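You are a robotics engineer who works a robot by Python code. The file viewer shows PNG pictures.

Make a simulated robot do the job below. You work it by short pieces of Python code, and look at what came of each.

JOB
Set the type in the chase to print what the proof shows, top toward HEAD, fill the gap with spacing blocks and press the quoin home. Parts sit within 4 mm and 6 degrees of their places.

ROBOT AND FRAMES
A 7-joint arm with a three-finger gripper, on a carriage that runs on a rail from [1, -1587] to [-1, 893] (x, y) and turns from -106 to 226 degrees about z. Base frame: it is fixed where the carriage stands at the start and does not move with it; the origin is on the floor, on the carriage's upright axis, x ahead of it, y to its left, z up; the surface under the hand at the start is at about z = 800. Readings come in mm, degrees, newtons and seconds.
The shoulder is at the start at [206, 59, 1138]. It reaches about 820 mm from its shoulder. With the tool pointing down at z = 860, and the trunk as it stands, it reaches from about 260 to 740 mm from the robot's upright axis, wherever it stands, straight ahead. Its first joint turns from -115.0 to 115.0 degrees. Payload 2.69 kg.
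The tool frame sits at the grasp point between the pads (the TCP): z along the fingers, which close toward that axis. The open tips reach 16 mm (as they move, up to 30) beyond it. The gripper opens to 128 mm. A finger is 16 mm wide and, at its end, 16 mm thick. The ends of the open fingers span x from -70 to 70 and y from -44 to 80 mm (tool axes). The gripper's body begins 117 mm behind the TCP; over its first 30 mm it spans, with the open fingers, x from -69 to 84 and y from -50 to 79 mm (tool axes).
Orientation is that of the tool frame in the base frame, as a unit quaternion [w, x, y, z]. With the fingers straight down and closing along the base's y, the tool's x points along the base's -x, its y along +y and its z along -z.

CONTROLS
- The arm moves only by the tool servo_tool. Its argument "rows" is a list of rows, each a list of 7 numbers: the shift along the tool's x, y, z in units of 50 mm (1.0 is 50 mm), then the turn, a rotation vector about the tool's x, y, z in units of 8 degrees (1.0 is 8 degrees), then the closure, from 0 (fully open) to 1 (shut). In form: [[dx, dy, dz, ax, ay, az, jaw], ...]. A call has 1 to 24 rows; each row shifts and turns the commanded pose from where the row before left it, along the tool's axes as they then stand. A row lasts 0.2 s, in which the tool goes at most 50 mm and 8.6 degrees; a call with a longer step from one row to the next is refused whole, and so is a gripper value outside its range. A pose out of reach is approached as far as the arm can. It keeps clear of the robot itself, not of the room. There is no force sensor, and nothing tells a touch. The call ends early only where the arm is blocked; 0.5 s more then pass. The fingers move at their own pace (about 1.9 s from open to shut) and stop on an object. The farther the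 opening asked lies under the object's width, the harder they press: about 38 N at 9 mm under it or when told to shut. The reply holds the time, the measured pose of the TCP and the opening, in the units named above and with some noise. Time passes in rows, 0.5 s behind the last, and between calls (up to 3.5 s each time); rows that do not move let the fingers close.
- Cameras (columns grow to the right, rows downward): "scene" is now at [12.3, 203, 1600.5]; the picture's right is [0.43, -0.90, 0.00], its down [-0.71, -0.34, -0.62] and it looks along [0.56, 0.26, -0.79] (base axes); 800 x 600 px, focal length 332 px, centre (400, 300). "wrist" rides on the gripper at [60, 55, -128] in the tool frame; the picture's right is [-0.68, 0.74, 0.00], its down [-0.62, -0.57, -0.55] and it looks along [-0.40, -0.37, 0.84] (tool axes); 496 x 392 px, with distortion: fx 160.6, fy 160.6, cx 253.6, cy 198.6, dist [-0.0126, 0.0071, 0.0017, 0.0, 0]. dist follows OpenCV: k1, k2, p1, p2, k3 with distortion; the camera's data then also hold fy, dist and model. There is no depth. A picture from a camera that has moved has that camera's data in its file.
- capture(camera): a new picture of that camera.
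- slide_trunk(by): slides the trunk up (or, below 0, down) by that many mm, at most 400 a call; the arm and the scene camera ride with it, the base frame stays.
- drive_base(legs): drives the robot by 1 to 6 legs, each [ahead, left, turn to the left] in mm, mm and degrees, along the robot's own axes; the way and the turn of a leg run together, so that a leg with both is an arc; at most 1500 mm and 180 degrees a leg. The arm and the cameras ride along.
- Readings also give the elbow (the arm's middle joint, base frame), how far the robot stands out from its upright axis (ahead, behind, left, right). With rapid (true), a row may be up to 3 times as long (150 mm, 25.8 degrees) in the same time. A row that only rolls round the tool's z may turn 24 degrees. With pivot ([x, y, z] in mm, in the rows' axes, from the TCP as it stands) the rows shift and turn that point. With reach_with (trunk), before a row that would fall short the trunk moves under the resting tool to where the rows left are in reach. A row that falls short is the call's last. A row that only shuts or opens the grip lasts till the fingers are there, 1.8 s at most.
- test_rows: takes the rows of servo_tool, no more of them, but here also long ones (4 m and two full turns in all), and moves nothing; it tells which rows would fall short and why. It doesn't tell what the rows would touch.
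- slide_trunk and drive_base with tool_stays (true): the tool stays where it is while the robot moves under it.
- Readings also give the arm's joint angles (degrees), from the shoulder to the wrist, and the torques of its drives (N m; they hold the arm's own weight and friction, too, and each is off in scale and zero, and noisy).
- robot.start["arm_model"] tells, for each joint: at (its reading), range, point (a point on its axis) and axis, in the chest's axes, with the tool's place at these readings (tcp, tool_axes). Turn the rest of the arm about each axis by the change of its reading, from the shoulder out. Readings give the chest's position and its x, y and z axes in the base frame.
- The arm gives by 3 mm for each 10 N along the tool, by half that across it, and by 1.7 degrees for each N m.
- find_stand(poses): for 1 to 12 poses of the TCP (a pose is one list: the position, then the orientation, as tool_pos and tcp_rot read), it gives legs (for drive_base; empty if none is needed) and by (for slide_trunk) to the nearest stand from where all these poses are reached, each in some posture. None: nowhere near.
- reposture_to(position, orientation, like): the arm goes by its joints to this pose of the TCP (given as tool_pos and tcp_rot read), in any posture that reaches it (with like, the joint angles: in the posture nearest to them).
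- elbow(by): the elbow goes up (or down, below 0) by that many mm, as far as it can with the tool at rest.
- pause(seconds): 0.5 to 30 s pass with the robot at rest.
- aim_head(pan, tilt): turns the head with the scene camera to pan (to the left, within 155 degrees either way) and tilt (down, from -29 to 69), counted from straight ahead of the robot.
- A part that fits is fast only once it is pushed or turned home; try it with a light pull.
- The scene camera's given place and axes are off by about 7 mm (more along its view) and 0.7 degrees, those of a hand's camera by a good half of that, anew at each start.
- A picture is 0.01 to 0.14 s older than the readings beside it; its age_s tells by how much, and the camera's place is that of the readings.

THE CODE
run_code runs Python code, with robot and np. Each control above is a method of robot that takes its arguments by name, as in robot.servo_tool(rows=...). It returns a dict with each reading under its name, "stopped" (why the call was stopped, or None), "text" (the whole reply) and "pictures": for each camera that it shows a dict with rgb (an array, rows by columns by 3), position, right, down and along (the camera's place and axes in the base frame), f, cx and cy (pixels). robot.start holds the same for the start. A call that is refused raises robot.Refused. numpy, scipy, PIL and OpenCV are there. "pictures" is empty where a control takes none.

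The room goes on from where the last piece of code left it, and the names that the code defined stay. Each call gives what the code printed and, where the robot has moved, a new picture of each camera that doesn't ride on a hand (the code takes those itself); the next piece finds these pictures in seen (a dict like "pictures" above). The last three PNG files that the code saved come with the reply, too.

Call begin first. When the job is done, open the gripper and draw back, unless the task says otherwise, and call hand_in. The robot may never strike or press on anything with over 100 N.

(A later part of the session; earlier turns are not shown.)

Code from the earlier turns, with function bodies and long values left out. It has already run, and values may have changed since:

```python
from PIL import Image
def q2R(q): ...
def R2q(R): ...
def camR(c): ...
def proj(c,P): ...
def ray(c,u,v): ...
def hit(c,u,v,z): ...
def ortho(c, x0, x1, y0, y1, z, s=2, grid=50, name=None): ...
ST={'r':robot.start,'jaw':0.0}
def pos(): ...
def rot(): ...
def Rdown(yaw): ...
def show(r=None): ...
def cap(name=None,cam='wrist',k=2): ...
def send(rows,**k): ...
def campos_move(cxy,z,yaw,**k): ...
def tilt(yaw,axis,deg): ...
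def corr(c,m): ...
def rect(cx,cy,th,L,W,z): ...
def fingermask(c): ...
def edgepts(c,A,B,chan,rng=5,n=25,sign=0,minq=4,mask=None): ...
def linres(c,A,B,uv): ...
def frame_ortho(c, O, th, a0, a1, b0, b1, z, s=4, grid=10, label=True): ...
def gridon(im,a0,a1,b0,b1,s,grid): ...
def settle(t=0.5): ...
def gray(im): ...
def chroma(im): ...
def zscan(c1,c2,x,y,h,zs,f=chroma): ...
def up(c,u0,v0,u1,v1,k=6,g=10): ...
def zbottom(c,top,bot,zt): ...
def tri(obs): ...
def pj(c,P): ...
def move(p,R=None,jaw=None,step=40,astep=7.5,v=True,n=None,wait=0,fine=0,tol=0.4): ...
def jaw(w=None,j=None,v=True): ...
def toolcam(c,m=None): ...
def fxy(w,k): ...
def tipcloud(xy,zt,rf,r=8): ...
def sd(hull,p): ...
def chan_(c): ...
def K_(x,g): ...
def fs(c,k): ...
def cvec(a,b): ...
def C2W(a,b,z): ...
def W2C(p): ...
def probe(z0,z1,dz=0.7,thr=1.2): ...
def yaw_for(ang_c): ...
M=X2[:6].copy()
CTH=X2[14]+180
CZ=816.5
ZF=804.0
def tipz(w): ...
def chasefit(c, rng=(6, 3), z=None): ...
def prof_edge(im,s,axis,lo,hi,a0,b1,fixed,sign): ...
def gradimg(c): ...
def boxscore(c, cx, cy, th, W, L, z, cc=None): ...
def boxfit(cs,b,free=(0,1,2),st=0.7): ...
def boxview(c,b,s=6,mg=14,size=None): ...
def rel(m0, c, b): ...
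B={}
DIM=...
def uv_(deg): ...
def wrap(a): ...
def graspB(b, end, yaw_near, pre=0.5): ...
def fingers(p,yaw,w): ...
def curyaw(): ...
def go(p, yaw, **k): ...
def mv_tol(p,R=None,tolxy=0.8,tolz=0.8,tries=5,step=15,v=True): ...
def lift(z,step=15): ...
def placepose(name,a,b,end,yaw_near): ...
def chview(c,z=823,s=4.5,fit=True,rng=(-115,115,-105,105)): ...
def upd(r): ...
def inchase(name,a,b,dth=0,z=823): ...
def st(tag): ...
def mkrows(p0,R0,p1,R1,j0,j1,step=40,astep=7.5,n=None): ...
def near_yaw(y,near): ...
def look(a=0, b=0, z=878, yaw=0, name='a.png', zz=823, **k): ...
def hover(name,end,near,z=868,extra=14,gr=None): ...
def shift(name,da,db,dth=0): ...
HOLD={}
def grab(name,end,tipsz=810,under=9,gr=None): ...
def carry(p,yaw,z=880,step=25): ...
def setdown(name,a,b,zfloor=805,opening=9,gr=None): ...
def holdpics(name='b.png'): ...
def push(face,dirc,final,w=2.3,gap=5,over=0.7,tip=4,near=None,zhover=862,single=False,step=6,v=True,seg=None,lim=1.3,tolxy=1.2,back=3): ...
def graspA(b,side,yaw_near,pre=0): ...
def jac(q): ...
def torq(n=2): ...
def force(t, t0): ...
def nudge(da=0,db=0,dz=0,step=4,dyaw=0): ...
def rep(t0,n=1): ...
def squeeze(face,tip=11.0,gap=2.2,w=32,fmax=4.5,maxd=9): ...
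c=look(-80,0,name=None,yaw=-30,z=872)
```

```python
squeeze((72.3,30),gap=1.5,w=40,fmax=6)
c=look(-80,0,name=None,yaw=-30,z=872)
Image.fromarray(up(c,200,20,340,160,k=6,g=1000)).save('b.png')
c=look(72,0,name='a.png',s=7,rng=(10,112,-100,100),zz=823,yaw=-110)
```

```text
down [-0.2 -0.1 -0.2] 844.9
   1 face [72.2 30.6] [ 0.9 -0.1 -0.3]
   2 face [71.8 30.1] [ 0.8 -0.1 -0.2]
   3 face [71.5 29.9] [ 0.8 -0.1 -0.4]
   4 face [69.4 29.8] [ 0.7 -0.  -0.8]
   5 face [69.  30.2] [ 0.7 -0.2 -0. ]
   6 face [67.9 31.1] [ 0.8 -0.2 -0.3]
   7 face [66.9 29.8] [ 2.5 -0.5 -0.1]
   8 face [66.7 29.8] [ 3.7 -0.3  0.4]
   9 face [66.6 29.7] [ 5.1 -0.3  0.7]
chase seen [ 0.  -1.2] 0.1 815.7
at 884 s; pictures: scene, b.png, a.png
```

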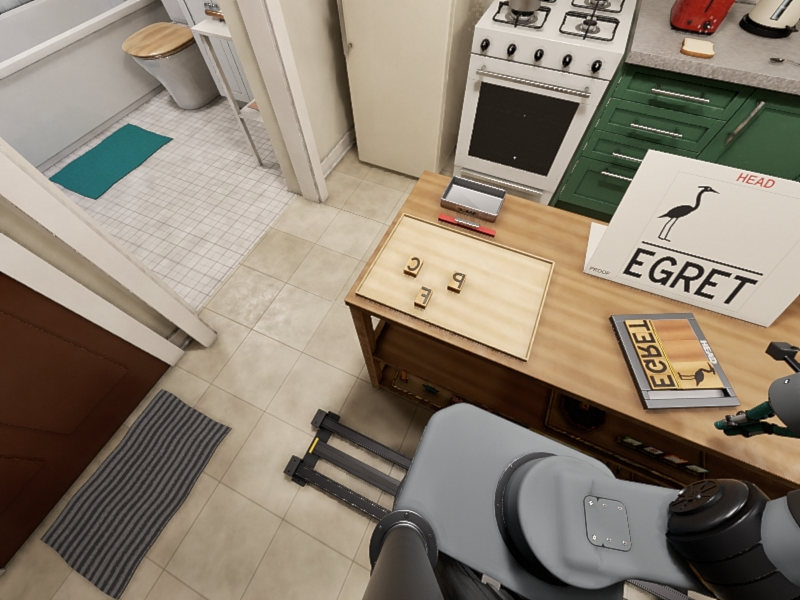

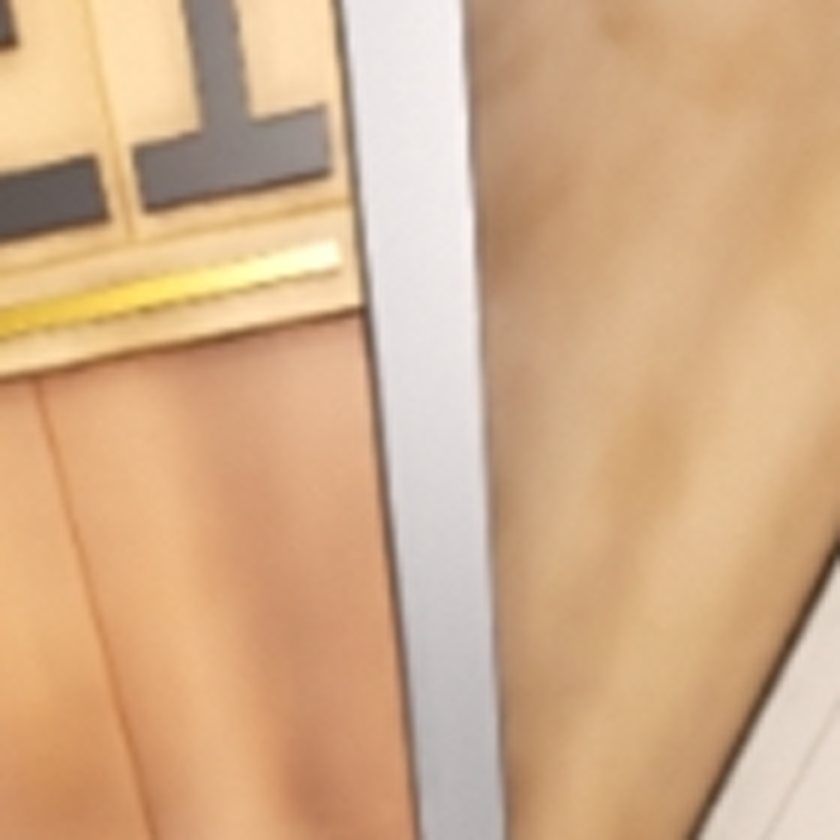

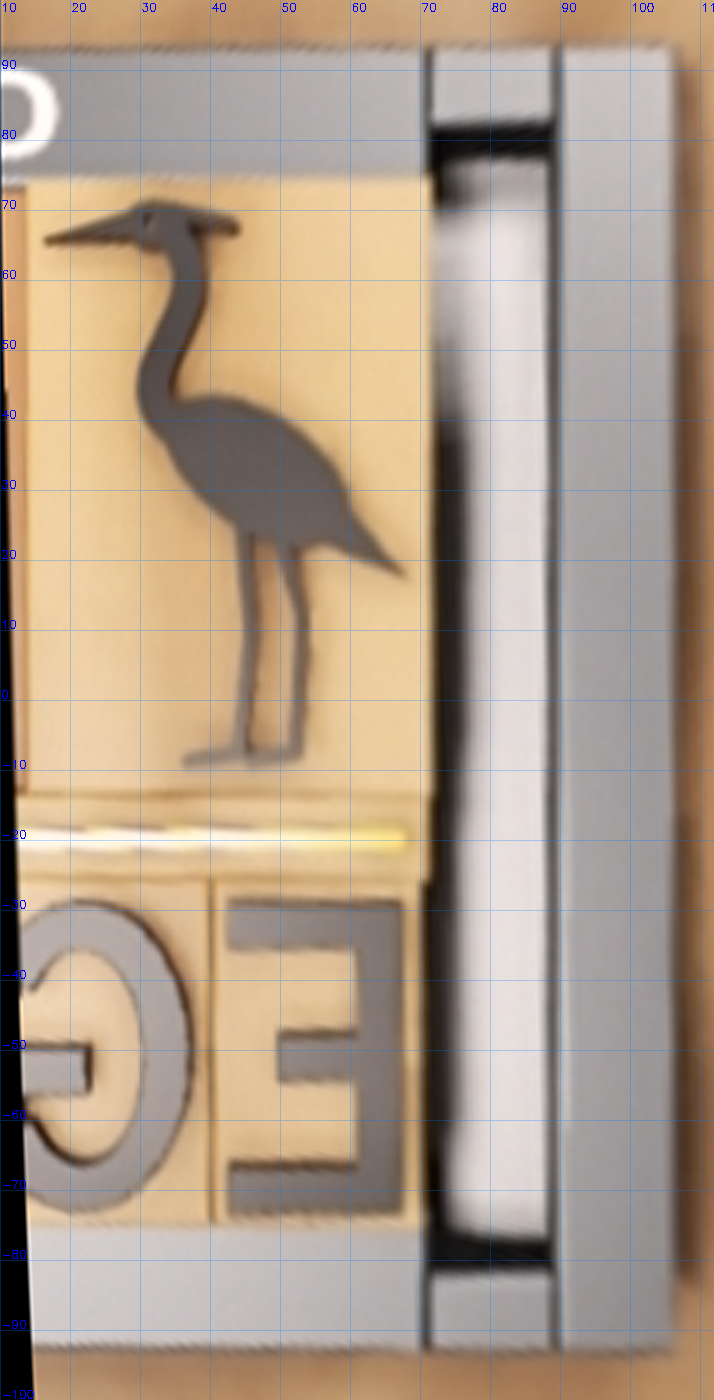

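```python
lift(920); go([480,420,930],0,v=False)
r=upd(robot.drive_base(legs=[[0,190,0]])); settle(1); ST['cp']=pos(); ST['cR']=rot(); print(r['robot x, y, heading'],r['stopped'])
QV=[]
for cx,cy,z,yaw in [(668,750,885,-100),(590,750,885,50),(672,900,880,-45)]:
    off=Rdown(yaw)@np.array([62.8,55.8,0]); P=np.array([cx,cy,z])-off
    lift(900); go([P[0],P[1],900],yaw,v=False); move(P,wait=1); QV.append(cap())
Image.fromarray(np.hstack([c['rgb'] for c in QV])).save('a.png')
Image.fromarray(np.vstack([ortho(corr(c,M),635,715,650,850,816,s=6,grid=10) for c in QV])).save('b.png')
```

```text
[-3.8, 636.3, 0.3] None
t 899.0 p [601.9, 697.2, 884.4] ypr [-100.    -0.1    0.1] w 2.4 q [22.3, -39.4, 40.2, 88.5, -16.3, 59.9, 101.3] stop None
   err [-0.2 -0.6 -0.6]
t 906.1 p [673.9, 760.4, 884.4] ypr [50.1  0.1  0.2] w 2.4 q [12.4, -31.4, 56.0, 55.4, -23.1, 81.2, -54.1] stop None
   err [ 0.8 -1.8 -0.6]
t 911.9 p [678.7, 814.1, 880.5] ypr [-44.7  -0.   -0.1] w 2.4 q [3.7, -25.9, 60.4, 47.7, -24.9, 85.5, 42.4] stop None
   err [ 1.8 -2.   0.5]
at 912 s; pictures: scene, a.png, b.png
```

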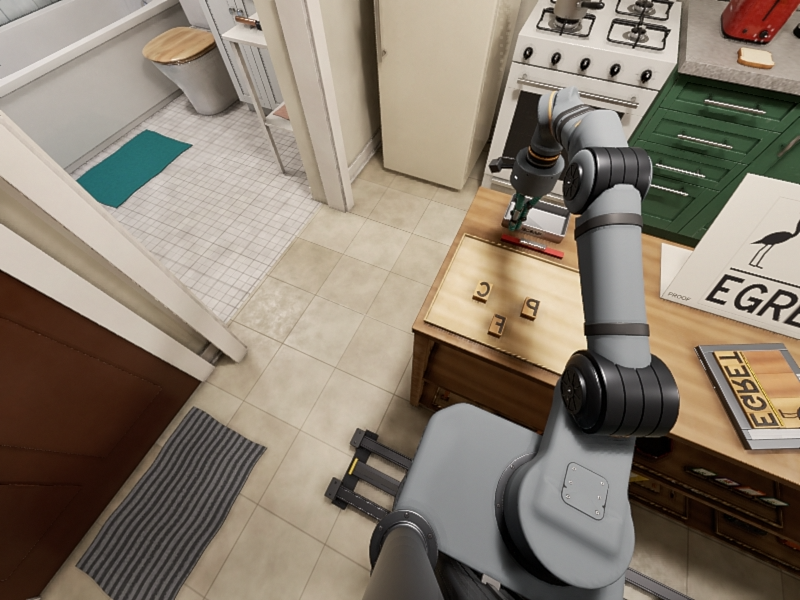

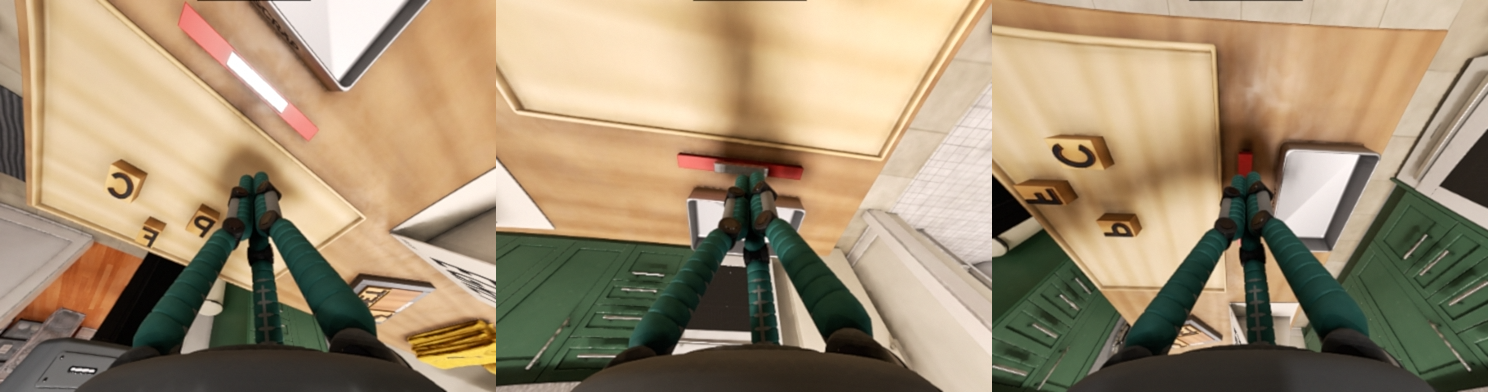

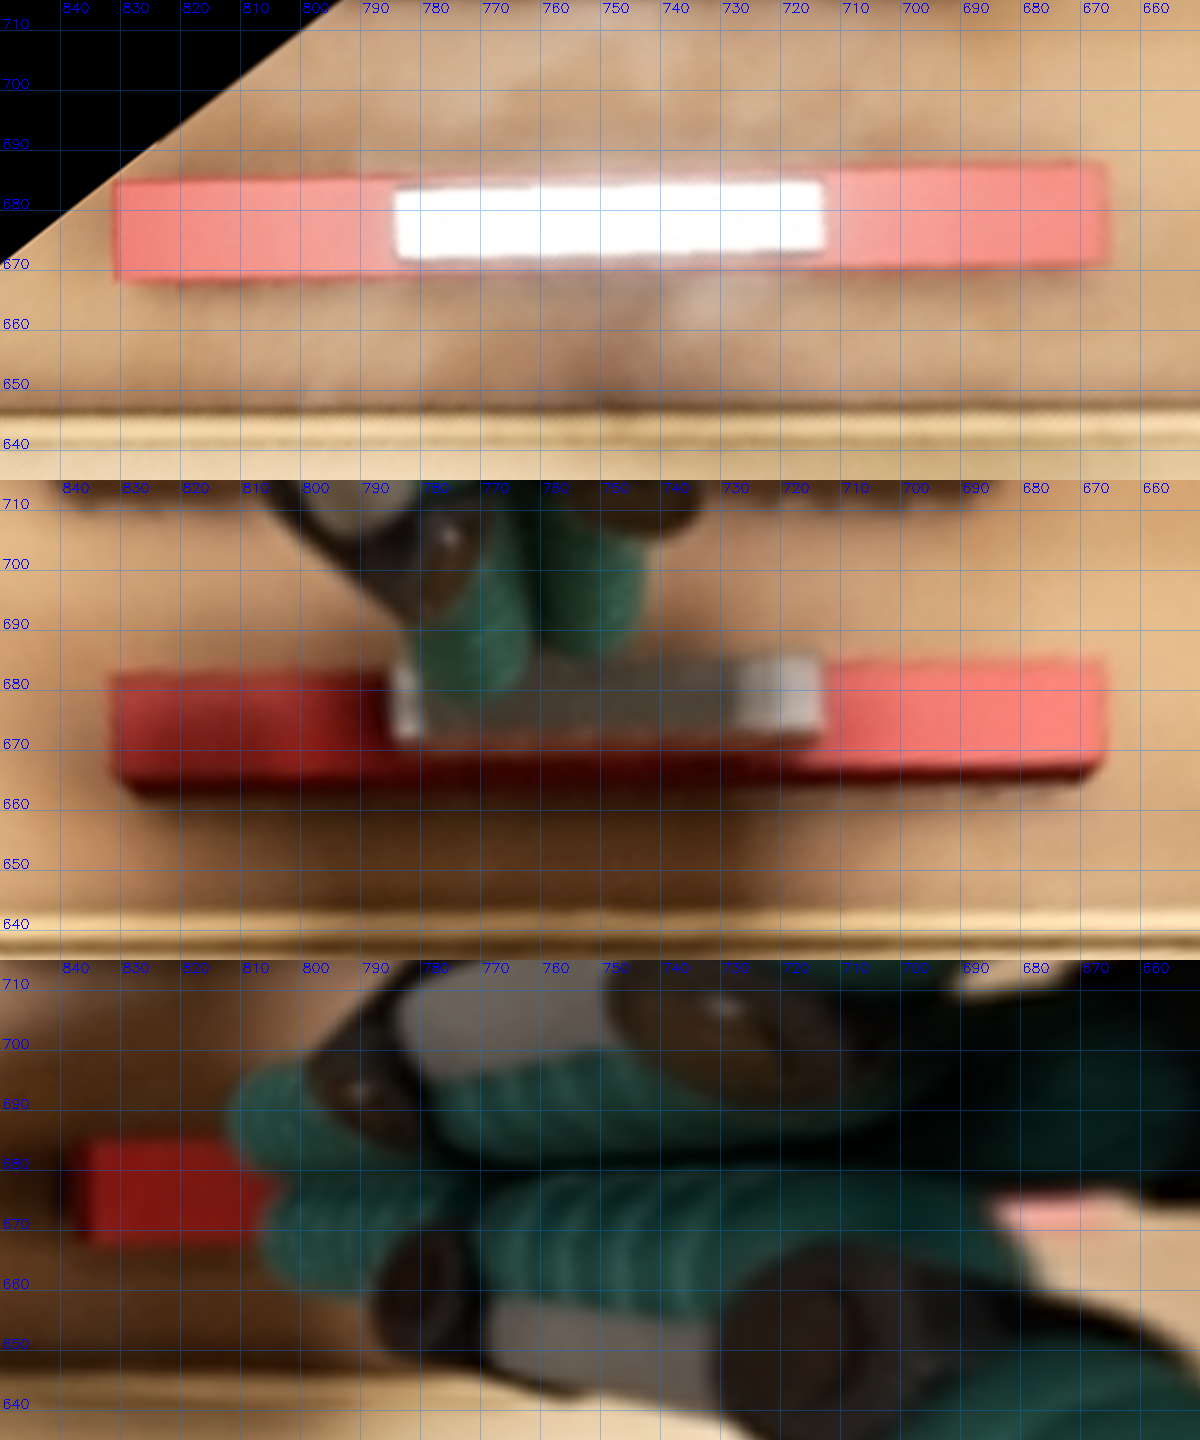

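```python
lift(900)
for cx,cy,z,yaw in [(530,750,862,-30),(640,880,862,-120)]:
    off=Rdown(yaw)@np.array([62.8,55.8,0]); P=np.array([cx,cy,z])-off; print(P)
    lift(890); go([P[0],P[1],890],yaw,v=False); move(P,wait=1); QV.append(cap())
lift(890)
ims=[]
for c in QV[-2:]:
    uv=proj(corr(c,M),[[678,660,810],[678,840,810]]); m=uv.mean(0).astype(int); print(uv)
    u0=int(np.clip(m[0]-75,0,346)); v0=int(np.clip(m[1]-75,0,242)); ims.append(up(c,u0,v0,u0+150,v0+150,k=6))
Image.fromarray(np.hstack(ims)).save('a.png')
```

```text
[556.48639536 670.27578247 862.        ]
t 917.2 p [555.5, 669.3, 861.8] ypr [-30.   -0.2   0.1] w 2.4 q [35.5, -54.2, 38.4, 99.3, -13.0, 49.0, 36.3] stop None
   err [-1.  -1.  -0.2]
[560.27578247 853.51360464 862.        ]
t 923.3 p [561.4, 851.9, 861.7] ypr [-120.     0.2   -0.1] w 2.4 q [13.8, -49.7, 45.8, 83.8, -15.7, 58.9, 140.3] stop None
   err [ 1.1 -1.6 -0.3]
[[333.84668354 201.64529037]
 [467.56316695  22.51946546]]
[[459.50034139 128.22041959]
 [305.89379194  61.26987621]]
at 924 s; pictures: scene, a.png
```

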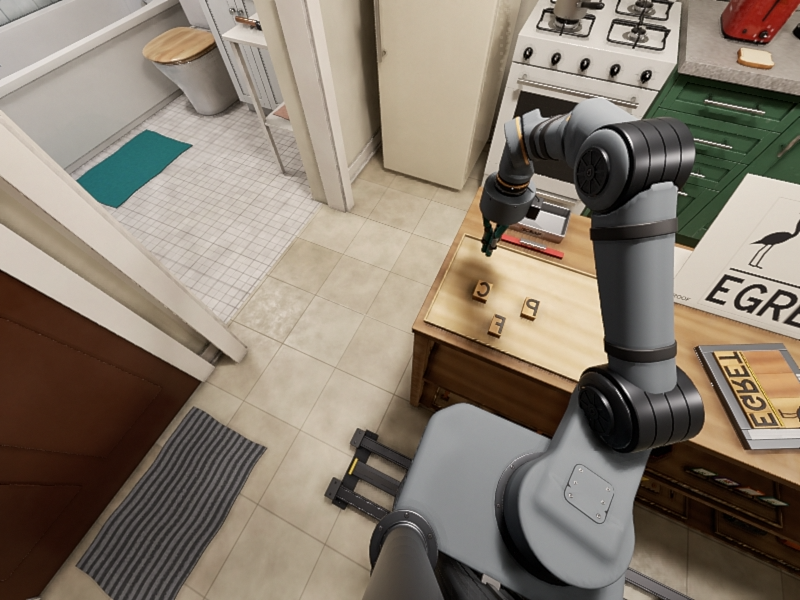

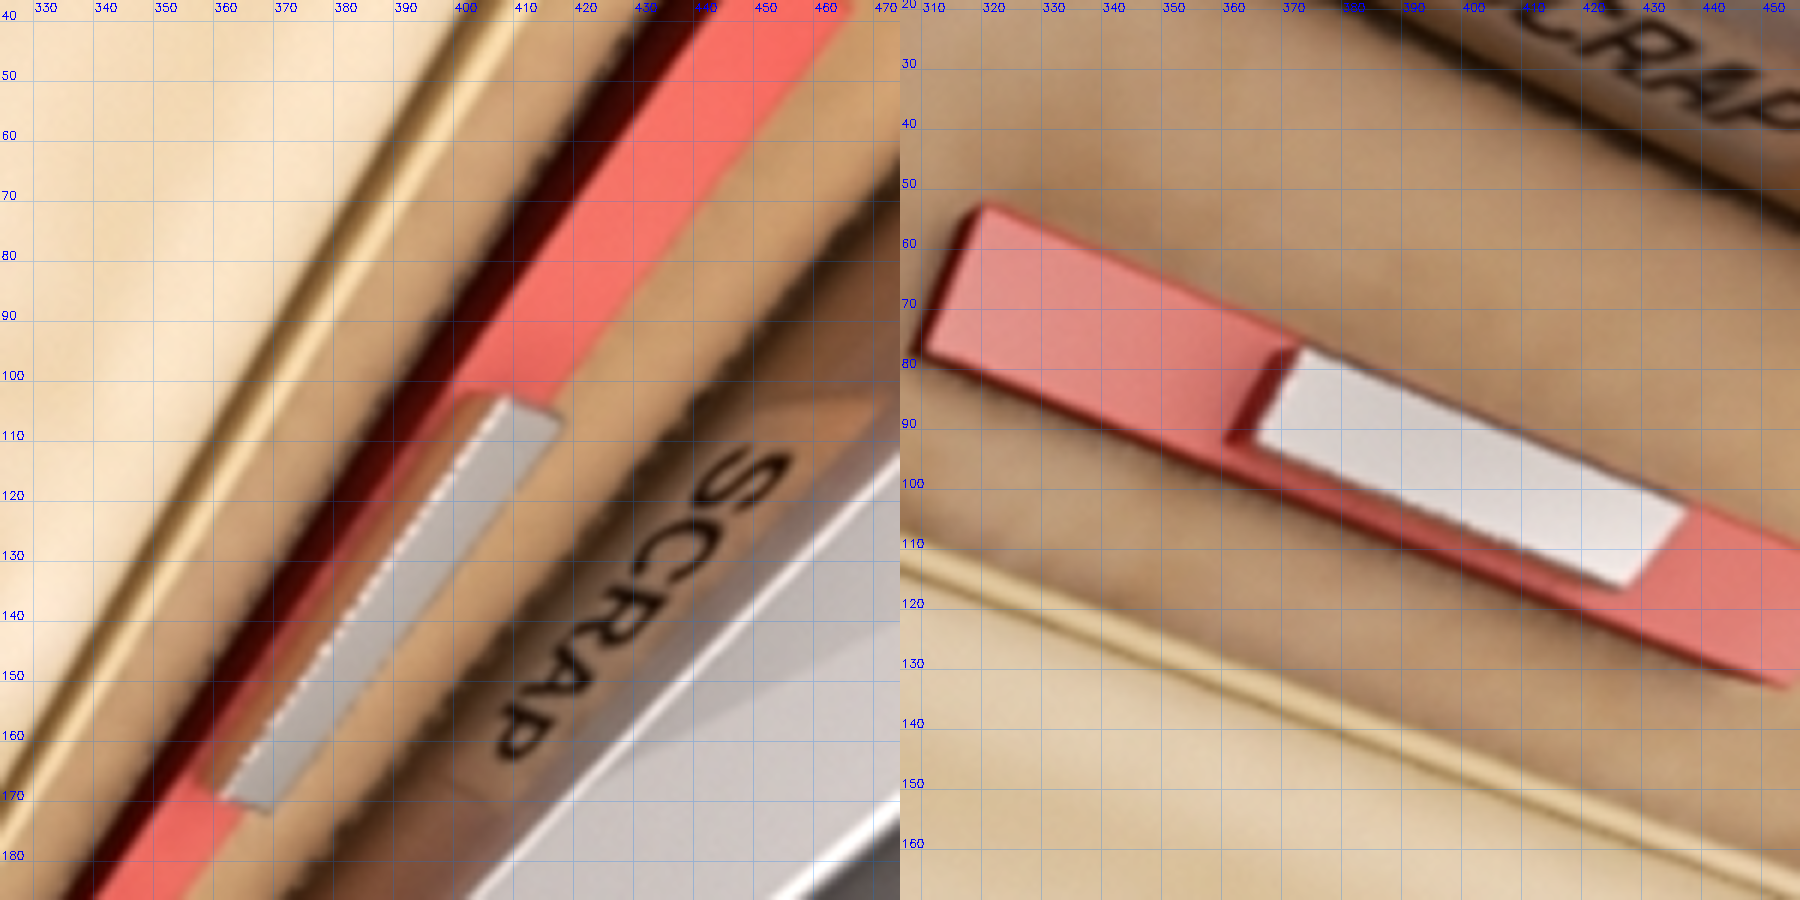

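```python
q0,q3,q4=QV[0],QV[3],QV[4]
# grip top corners
print(tri([(q3,408.8,102.2),(q4,365.5,92.3),(q0,*pj(q0,[671.8,784.3,816]))]))
print(tri([(q3,418.7,106.8),(q4,373.5,76),(q0,*pj(q0,[683.7,784.5,816]))]))
print(tri([(q3,360.7,169.5),(q4,427.3,117),(q0,*pj(q0,[673.3,712.7,816]))]))
print(tri([(q3,369.5,172.3),(q4,438.5,103.5),(q0,*pj(q0,[685,713,816]))]))
print('grip foot',zbottom(q3,(408.8,102.2),(402.3,102),820),zbottom(q3,(360.7,169.5),(356.3,167),820),zbottom(q4,(365.5,92.3),(360,92.3),820))
print('bar',tri([(q4,310.5,77),(q0,*pj(q0,[668,830.7,816])),(QV[1],*pj(QV[1],[665.3,832,816]))]))
print('bar',tri([(q4,320.8,52),(q0,*pj(q0,[685,831,816])),(QV[1],*pj(QV[1],[682.7,832,816]))]))
print('bar',tri([(q4,455,133),(q0,*pj(q0,[671,665,816])),(QV[1],*pj(QV[1],[667.7,665.3,816]))]))
Image.fromarray(np.vstack([ortho(corr(c,M),645,705,650,850,811,s=7,grid=10) for c in (q0,q3,q4)])).save('b.png')
```

```text
(array([671.8, 783.3, 821.8]), [array([0.7, 1.5]), array([-2.,  1.]), array([ 0., -0.])])
(array([683.7, 783.7, 821. ]), [array([0.5, 0.8]), array([-1.5,  1.2]), array([ 0.2, -0.4])])
(array([673.4, 713.9, 821.9]), [array([0.4, 0.9]), array([-1.8,  0.6]), array([ 0. , -0.2])])
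(array([684.8, 714.4, 822.4]), [array([0.3, 0.7]), array([-1.5,  0.6]), array([ 0. , -0.3])])
grip foot (array([671.8, 784.4, 820. ]), np.float64(812.3), np.float64(0.3)) (array([673.7, 714.3, 820. ]), np.float64(811.3), np.float64(0.63)) (array([673.3, 781. , 820. ]), np.float64(811.1), np.float64(0.14))
bar (array([667.8, 832.3, 813.3]), [array([-1.3,  1.4]), array([-0.6, -0.2]), array([-1. ,  0.9])])
bar (array([685.1, 832.3, 813.7]), [array([-1.3,  1.6]), array([-0.5, -0.4]), array([-0.7,  0.8])])
bar (array([671.2, 662.9, 811.6]), [array([-2.6,  1.3]), array([ 0.2, -0. ]), array([-0.3,  1.2])])
at 924 s; pictures: b.png
```

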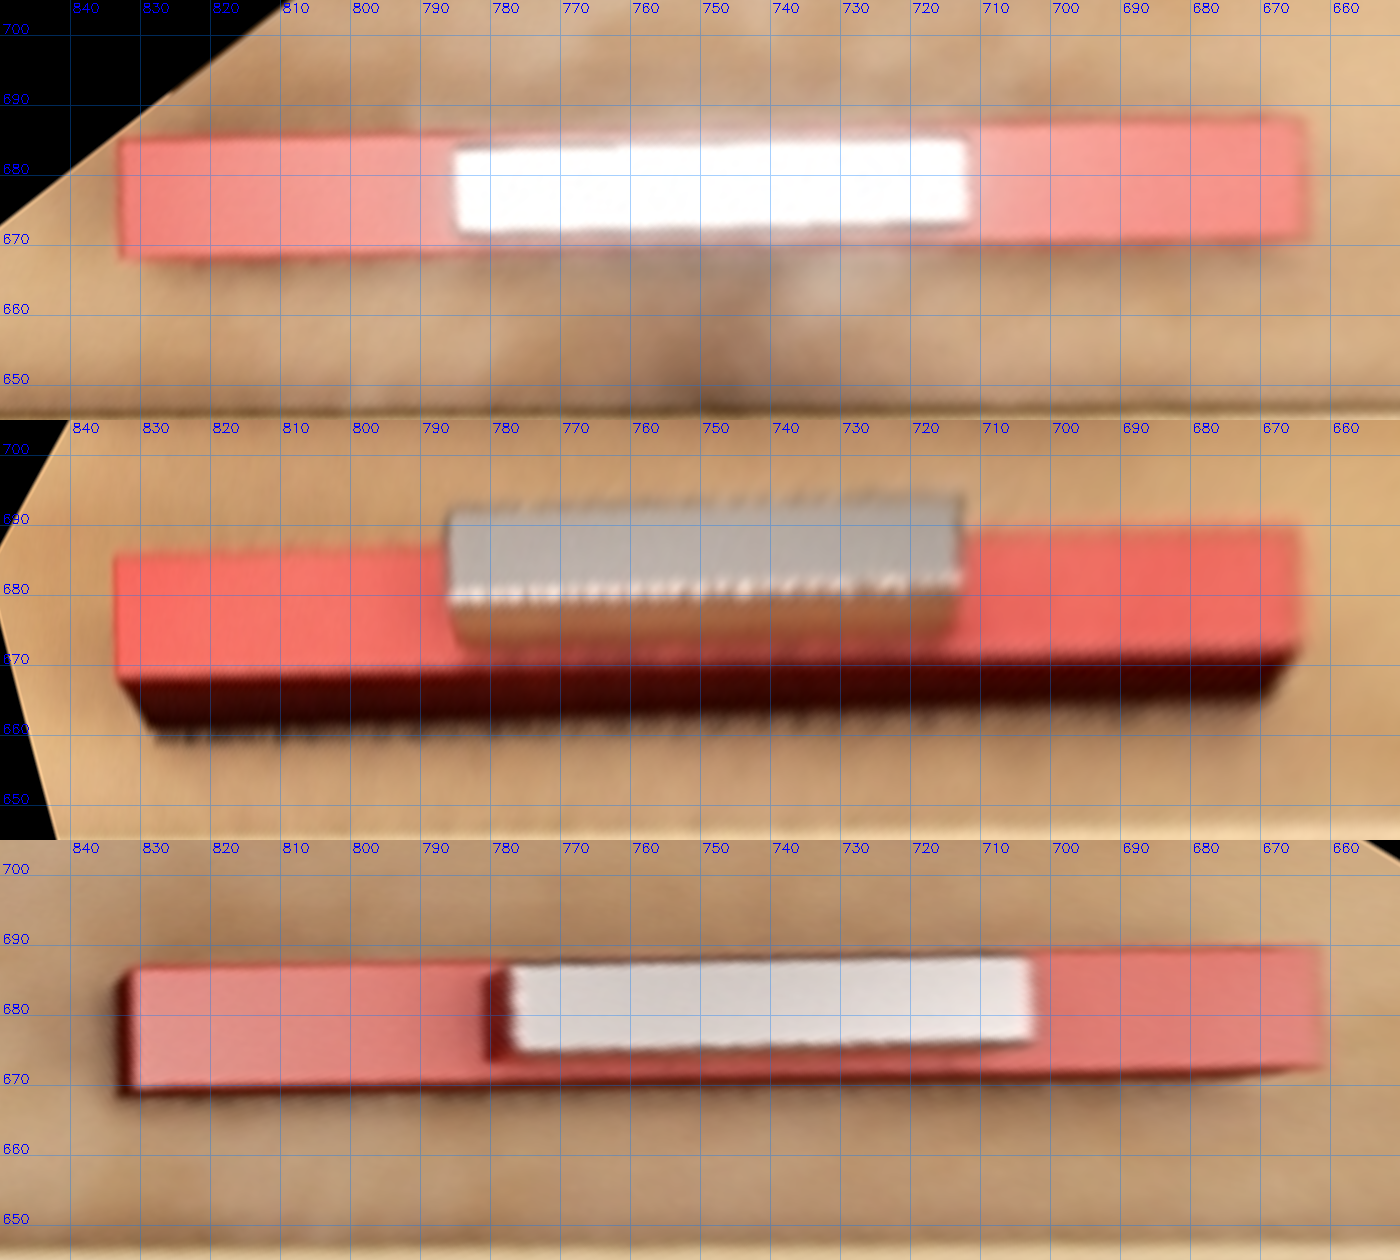

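```python
DIM['Q']=(70,12); B['Q']=np.array([678.3,748.7,-89,70,12,822.])
c=hover('Q',1,31,z=862,extra=12,gr=graspA)
Image.fromarray(np.vstack([gridon(boxview(c,B['Q'],s=8,size=(100,30)),-100,100,-30,30,8,10),gridon(boxview(c,[*B['Q'][:3],169,17.6,812],s=8,size=(100,30)),-100,100,-30,30,8,10)])).save('a.png')
```

```text
t 934.1 p [673.4, 748.8, 862.8] ypr [30.7  0.1 -0.1] w 32.8 q [12.9, -30.7, 57.2, 58.8, -21.3, 75.6, -34.0] stop None
   err [-0.2  0.2  0.8] tries 1
at 934 s; pictures: scene, a.png
```

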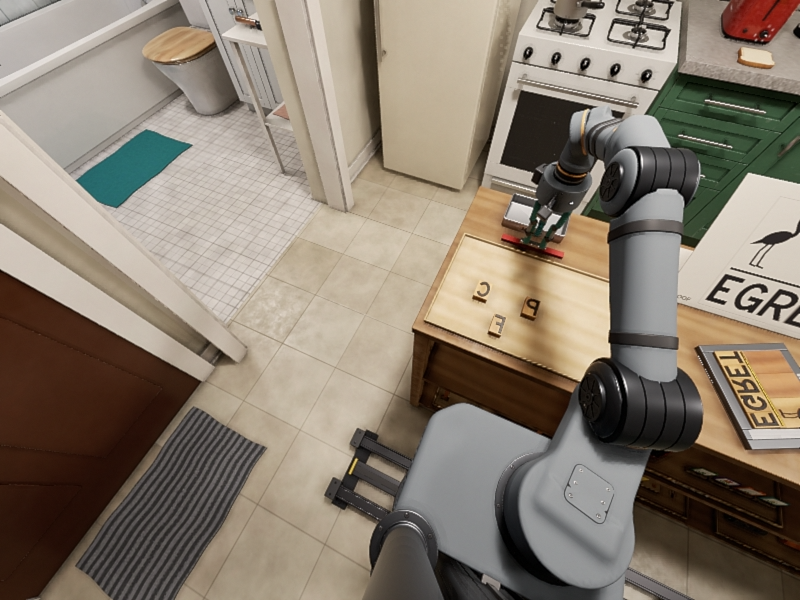

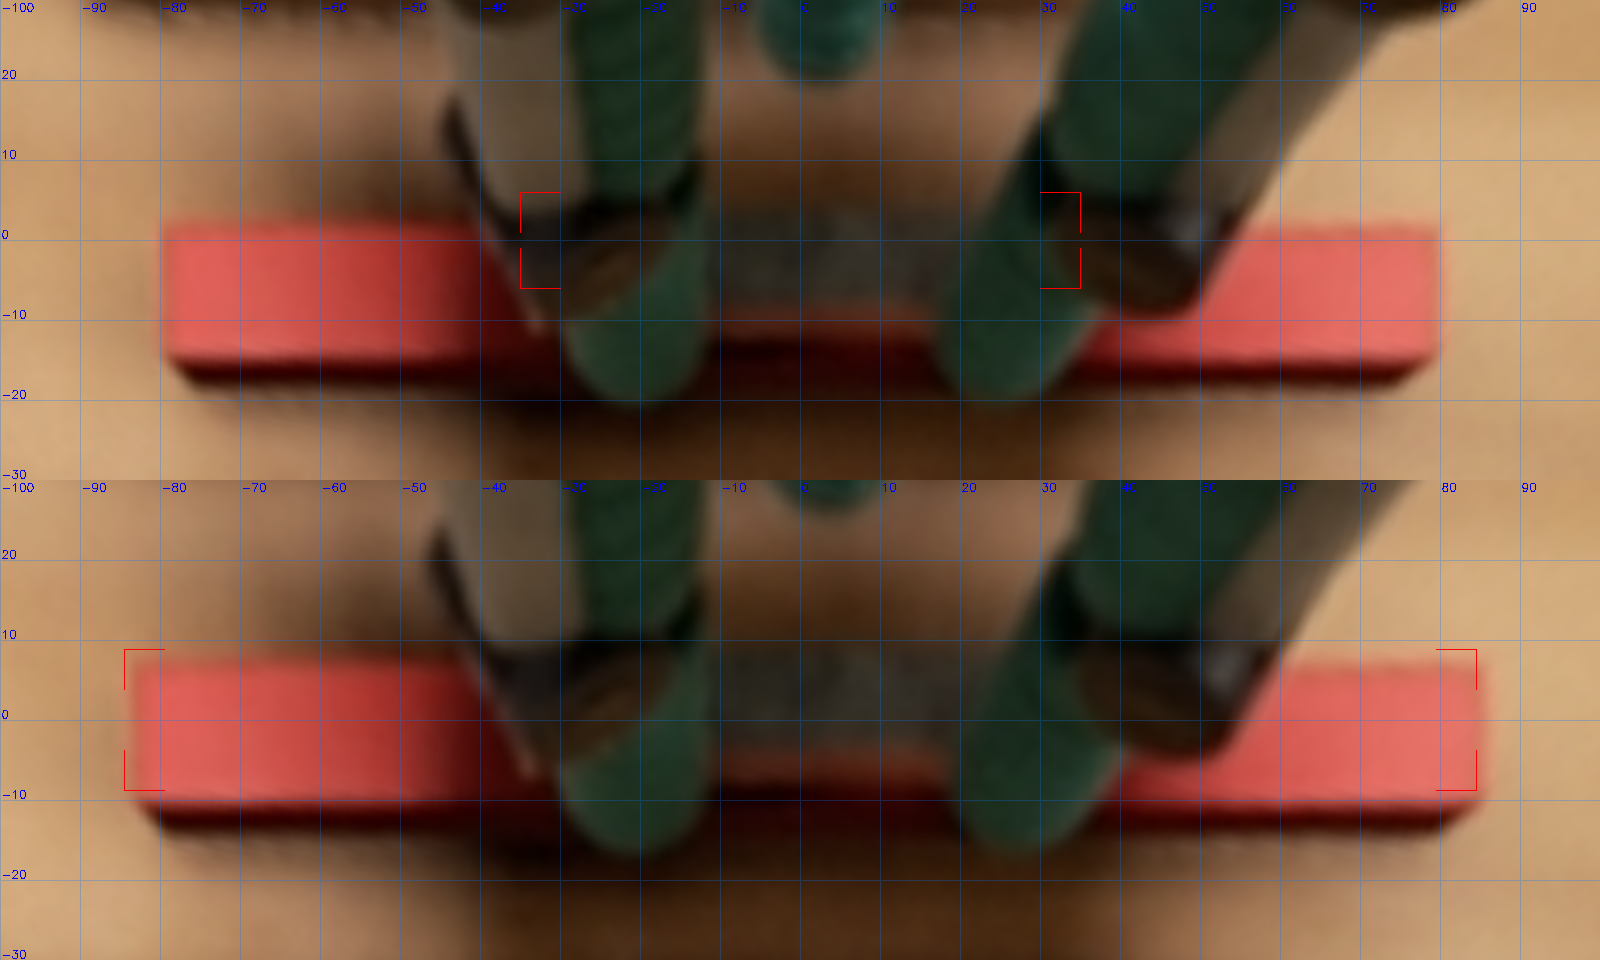

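```python
shift('Q',1.1,-1.7,-0.1)
ok=grab('Q',1,tipsz=811.5,gr=graspA,under=10)
settle(4); HOLD['c2']=cap(); print(ST['r']['gripper_width'])
ims=[]
for k in('c0','c1','c2'):
    c=HOLD[k]; bb=[*B['Q'][:3],169,17.6,812+c['tp'][2]-HOLD['z']]
    ims.append(gridon(boxview(c,bb,s=8,size=(100,22)),-100,100,-22,22,8,10))
Image.fromarray(np.vstack(ims)).save('a.png')
```

```text
grab Q expected 21.3 got 27.6 at [-1.  -0.5  0.6]
lifted w 27.6
27.6
at 944 s; pictures: scene, a.png
```

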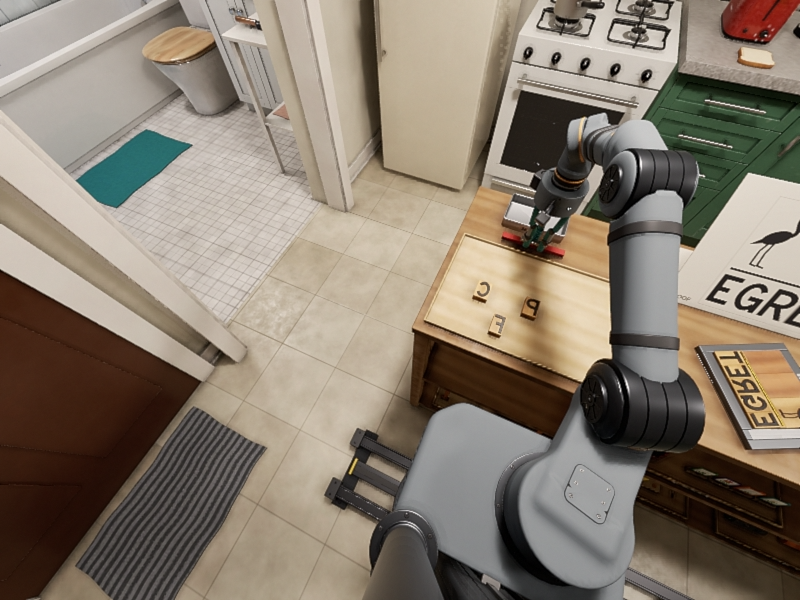

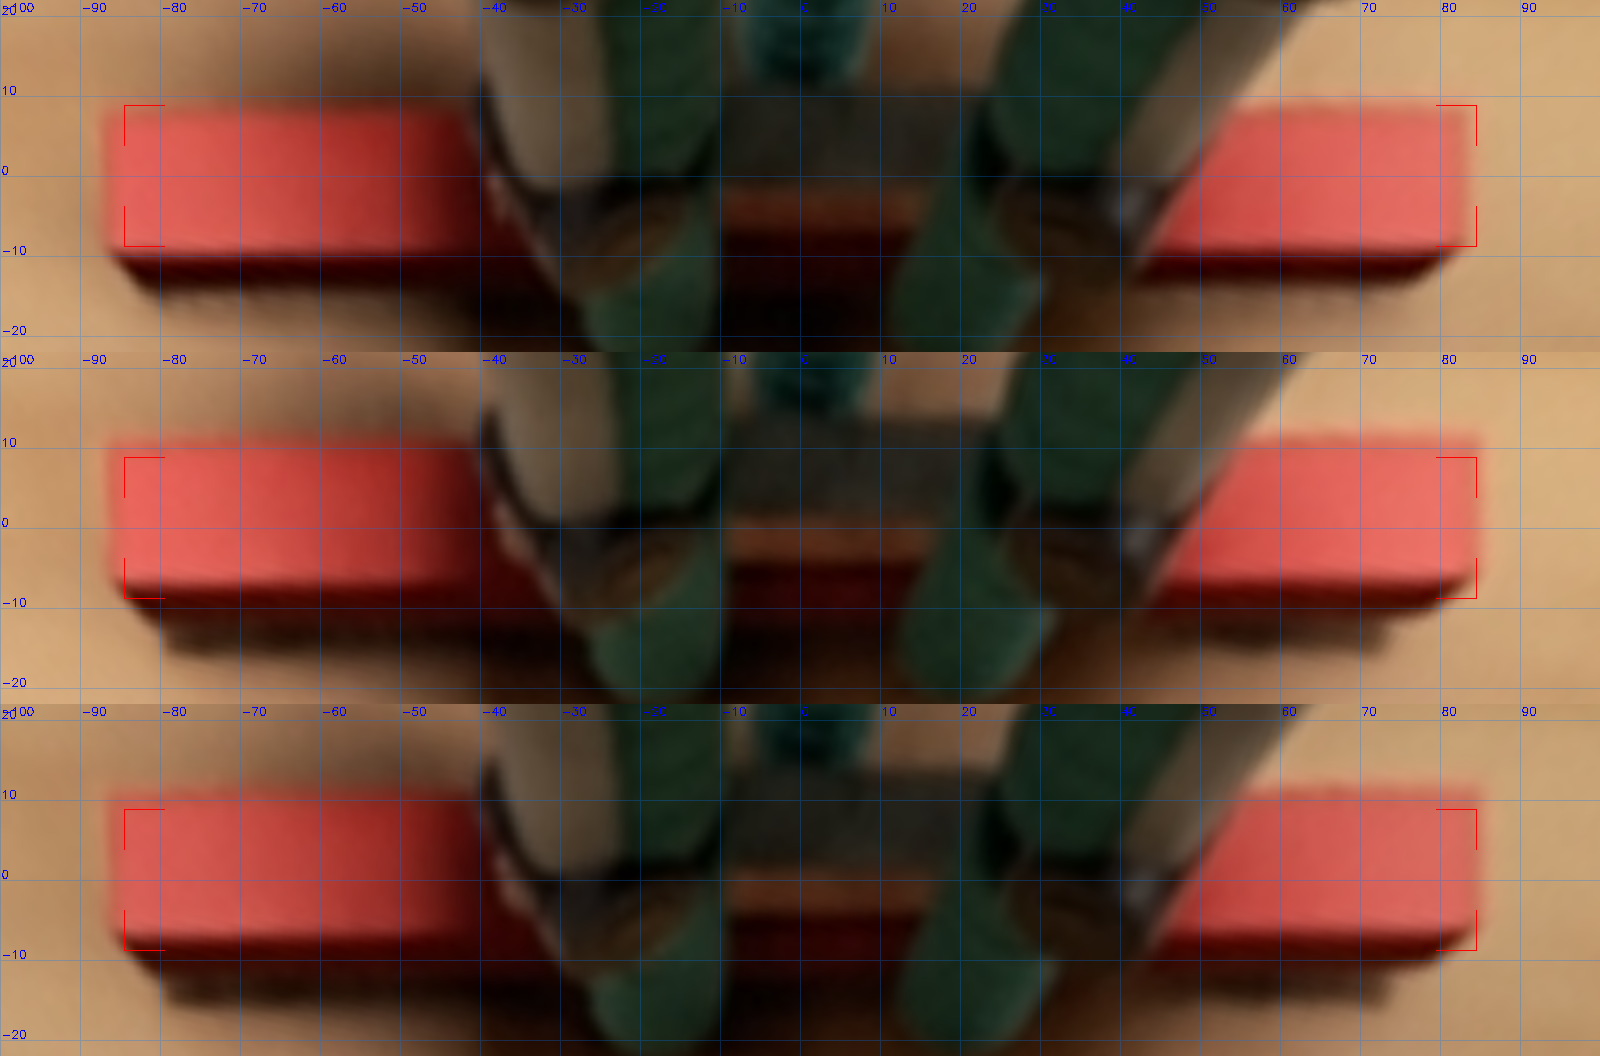

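```python
p=ST['cp'].copy(); p[2]-=8; move(p,step=3,v=False); settle(); show()
jaw(34,v=False); nudge(dz=2.7); settle(); show()
jaw(25,v=False); jaw(10,v=False); settle(); show()
HOLD.update(z=pos()[2],w=ST['r']['gripper_width'],c0=cap())
nudge(dz=8); settle(); HOLD['c1']=cap(); settle(4); HOLD['c2']=cap(); show()
ims=[]
for k in('c0','c1','c2'):
    c=HOLD[k]; bb=[*B['Q'][:3],169,17.6,812+c['tp'][2]-HOLD['z']]
    ims.append(gridon(boxview(c,bb,s=8,size=(100,22)),-100,100,-22,22,8,10))
Image.fromarray(np.vstack(ims)).save('a.png')
```

```text
t 946.4 p [671.3, 747.2, 839.5] ypr [30.7  0.1 -0.1] w 27.6 q [16.8, -35.6, 60.6, 58.0, -20.2, 72.4, -31.9] stop None
t 948.0 p [672.7, 747.7, 843.0] ypr [30.7  0.1 -0.1] w 33.9 q [16.7, -35.5, 60.4, 58.0, -20.3, 72.7, -32.0] stop None
t 950.1 p [672.8, 747.7, 842.8] ypr [30.9  0.  -0.1] w 21.6 q [16.7, -35.5, 60.4, 58.0, -20.3, 72.6, -31.9] stop None
t 955.7 p [673.6, 747.4, 850.9] ypr [30.9  0.  -0.1] w 21.6 q [16.4, -35.0, 59.6, 57.8, -20.7, 73.9, -32.5] stop None
at 956 s; pictures: scene, a.png
```

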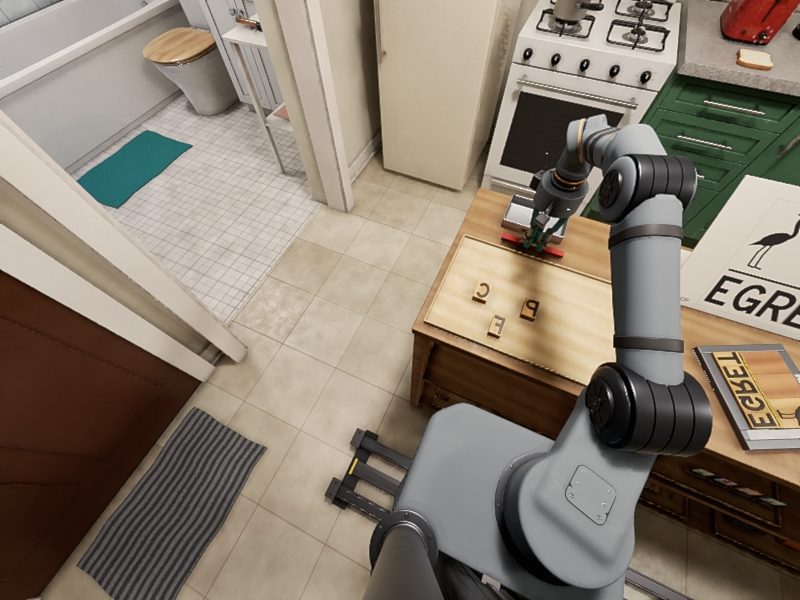

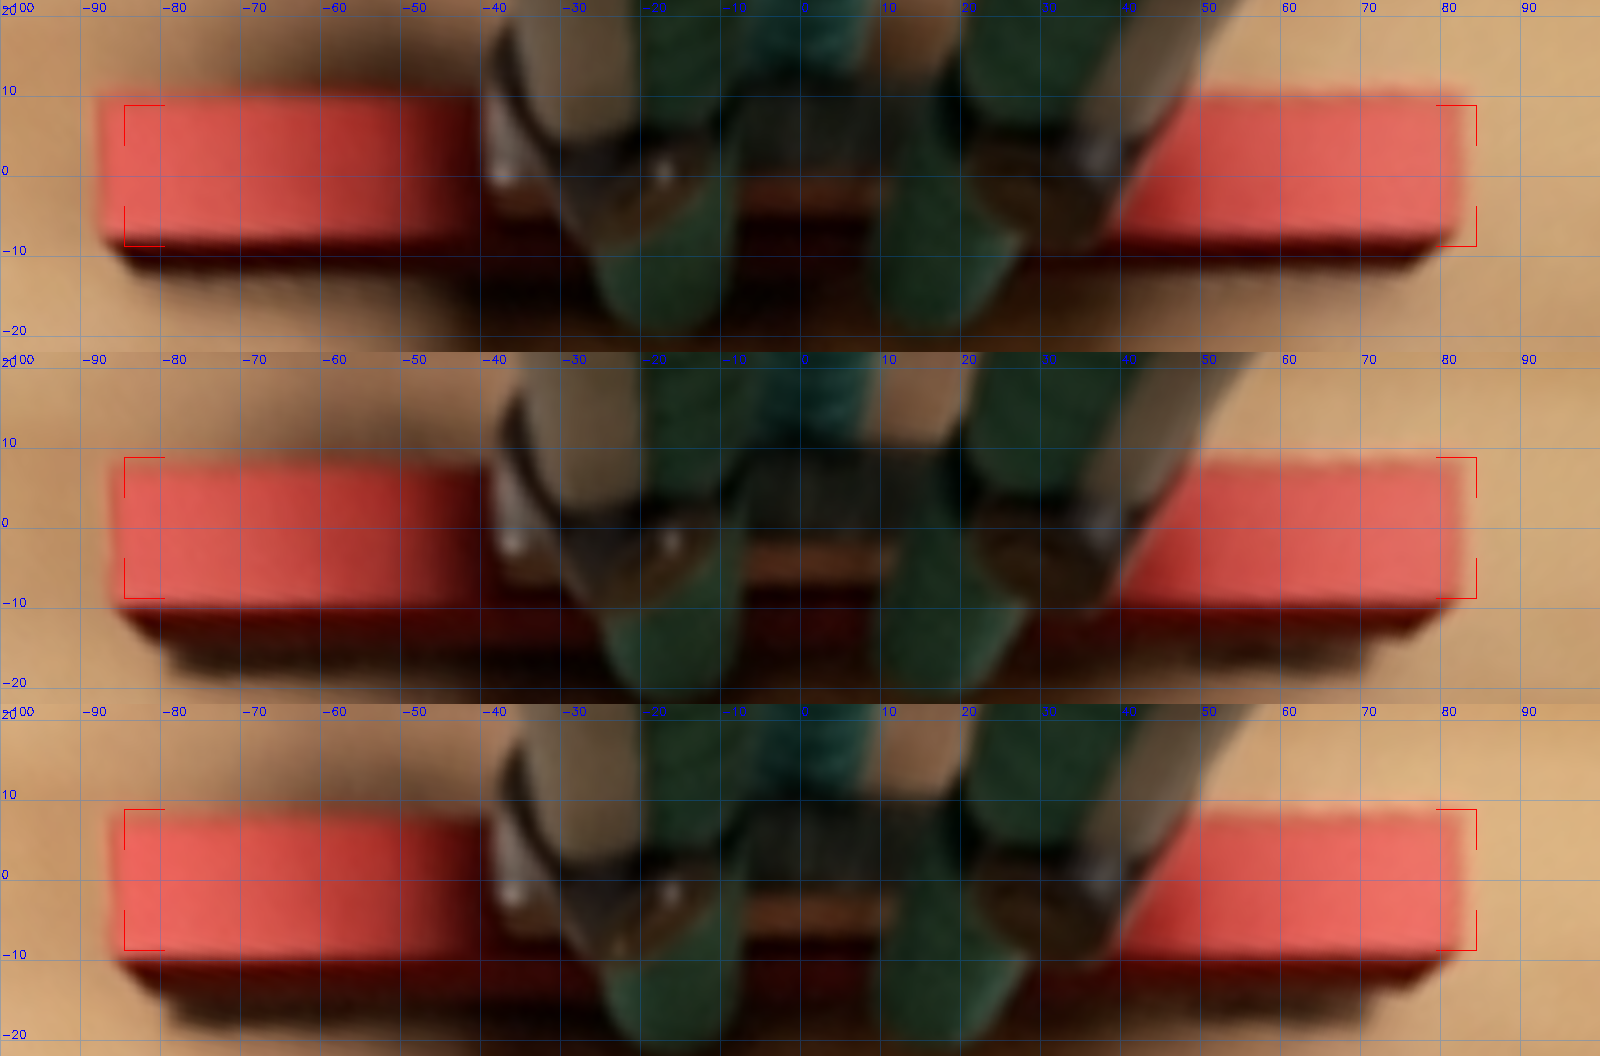

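```python
HOLD['zf']=HOLD['z']-800.3+ZF
yaw=wrap(curyaw()+CTH+90-B['Q'][2]); 
p,yaw,w=graspA([*C2W(83,0,0)[:2],CTH+90,70,12,0],1,yaw); print(p,yaw)
def qview(c,name='a.png'):
    y=chasefit(c)[0]; print('chase seen',np.round(W2C(y[:2]),1),round(y[2]-CTH,2),round(y[3],1)); zb=c['tp'][2]-HOLD['zf']; print('bottom',round(zb,1))
    # rows: rim plane, type plane, plane of the bar's top; picture right = -b, up = +a
    ims=[np.ascontiguousarray(frame_ortho(corr(c,M),y[:2],y[2]-90,-105,105,60,112,z+y[3]-CZ,s=8)) for z in(816.5,823.3,816+zb)]
    Image.fromarray(np.vstack(ims)).save(name); return y
if carry(p,yaw,z=HOLD['z']+42,step=15):
    mv_tol([*p,HOLD['zf']+25],yaw,step=6,tolz=1.2,tolxy=1.2); c=cap('w.png'); qview(c)
```

```text
[406.24611534 166.07924112] 56.42338262943758
t 969.5 p [407.0, 165.8, 870.8] ypr [56.7 -0.2  0. ] w 21.6 q [73.1, -26.4, 46.8, 80.7, -16.4, 61.7, -120.0] stop None
   err [ 0.8 -0.3 -0.7] tries 0
chase seen [ 3.  -1.2] 0.0 818.2
bottom 24.3
at 969 s; pictures: scene, w.png, a.png
```

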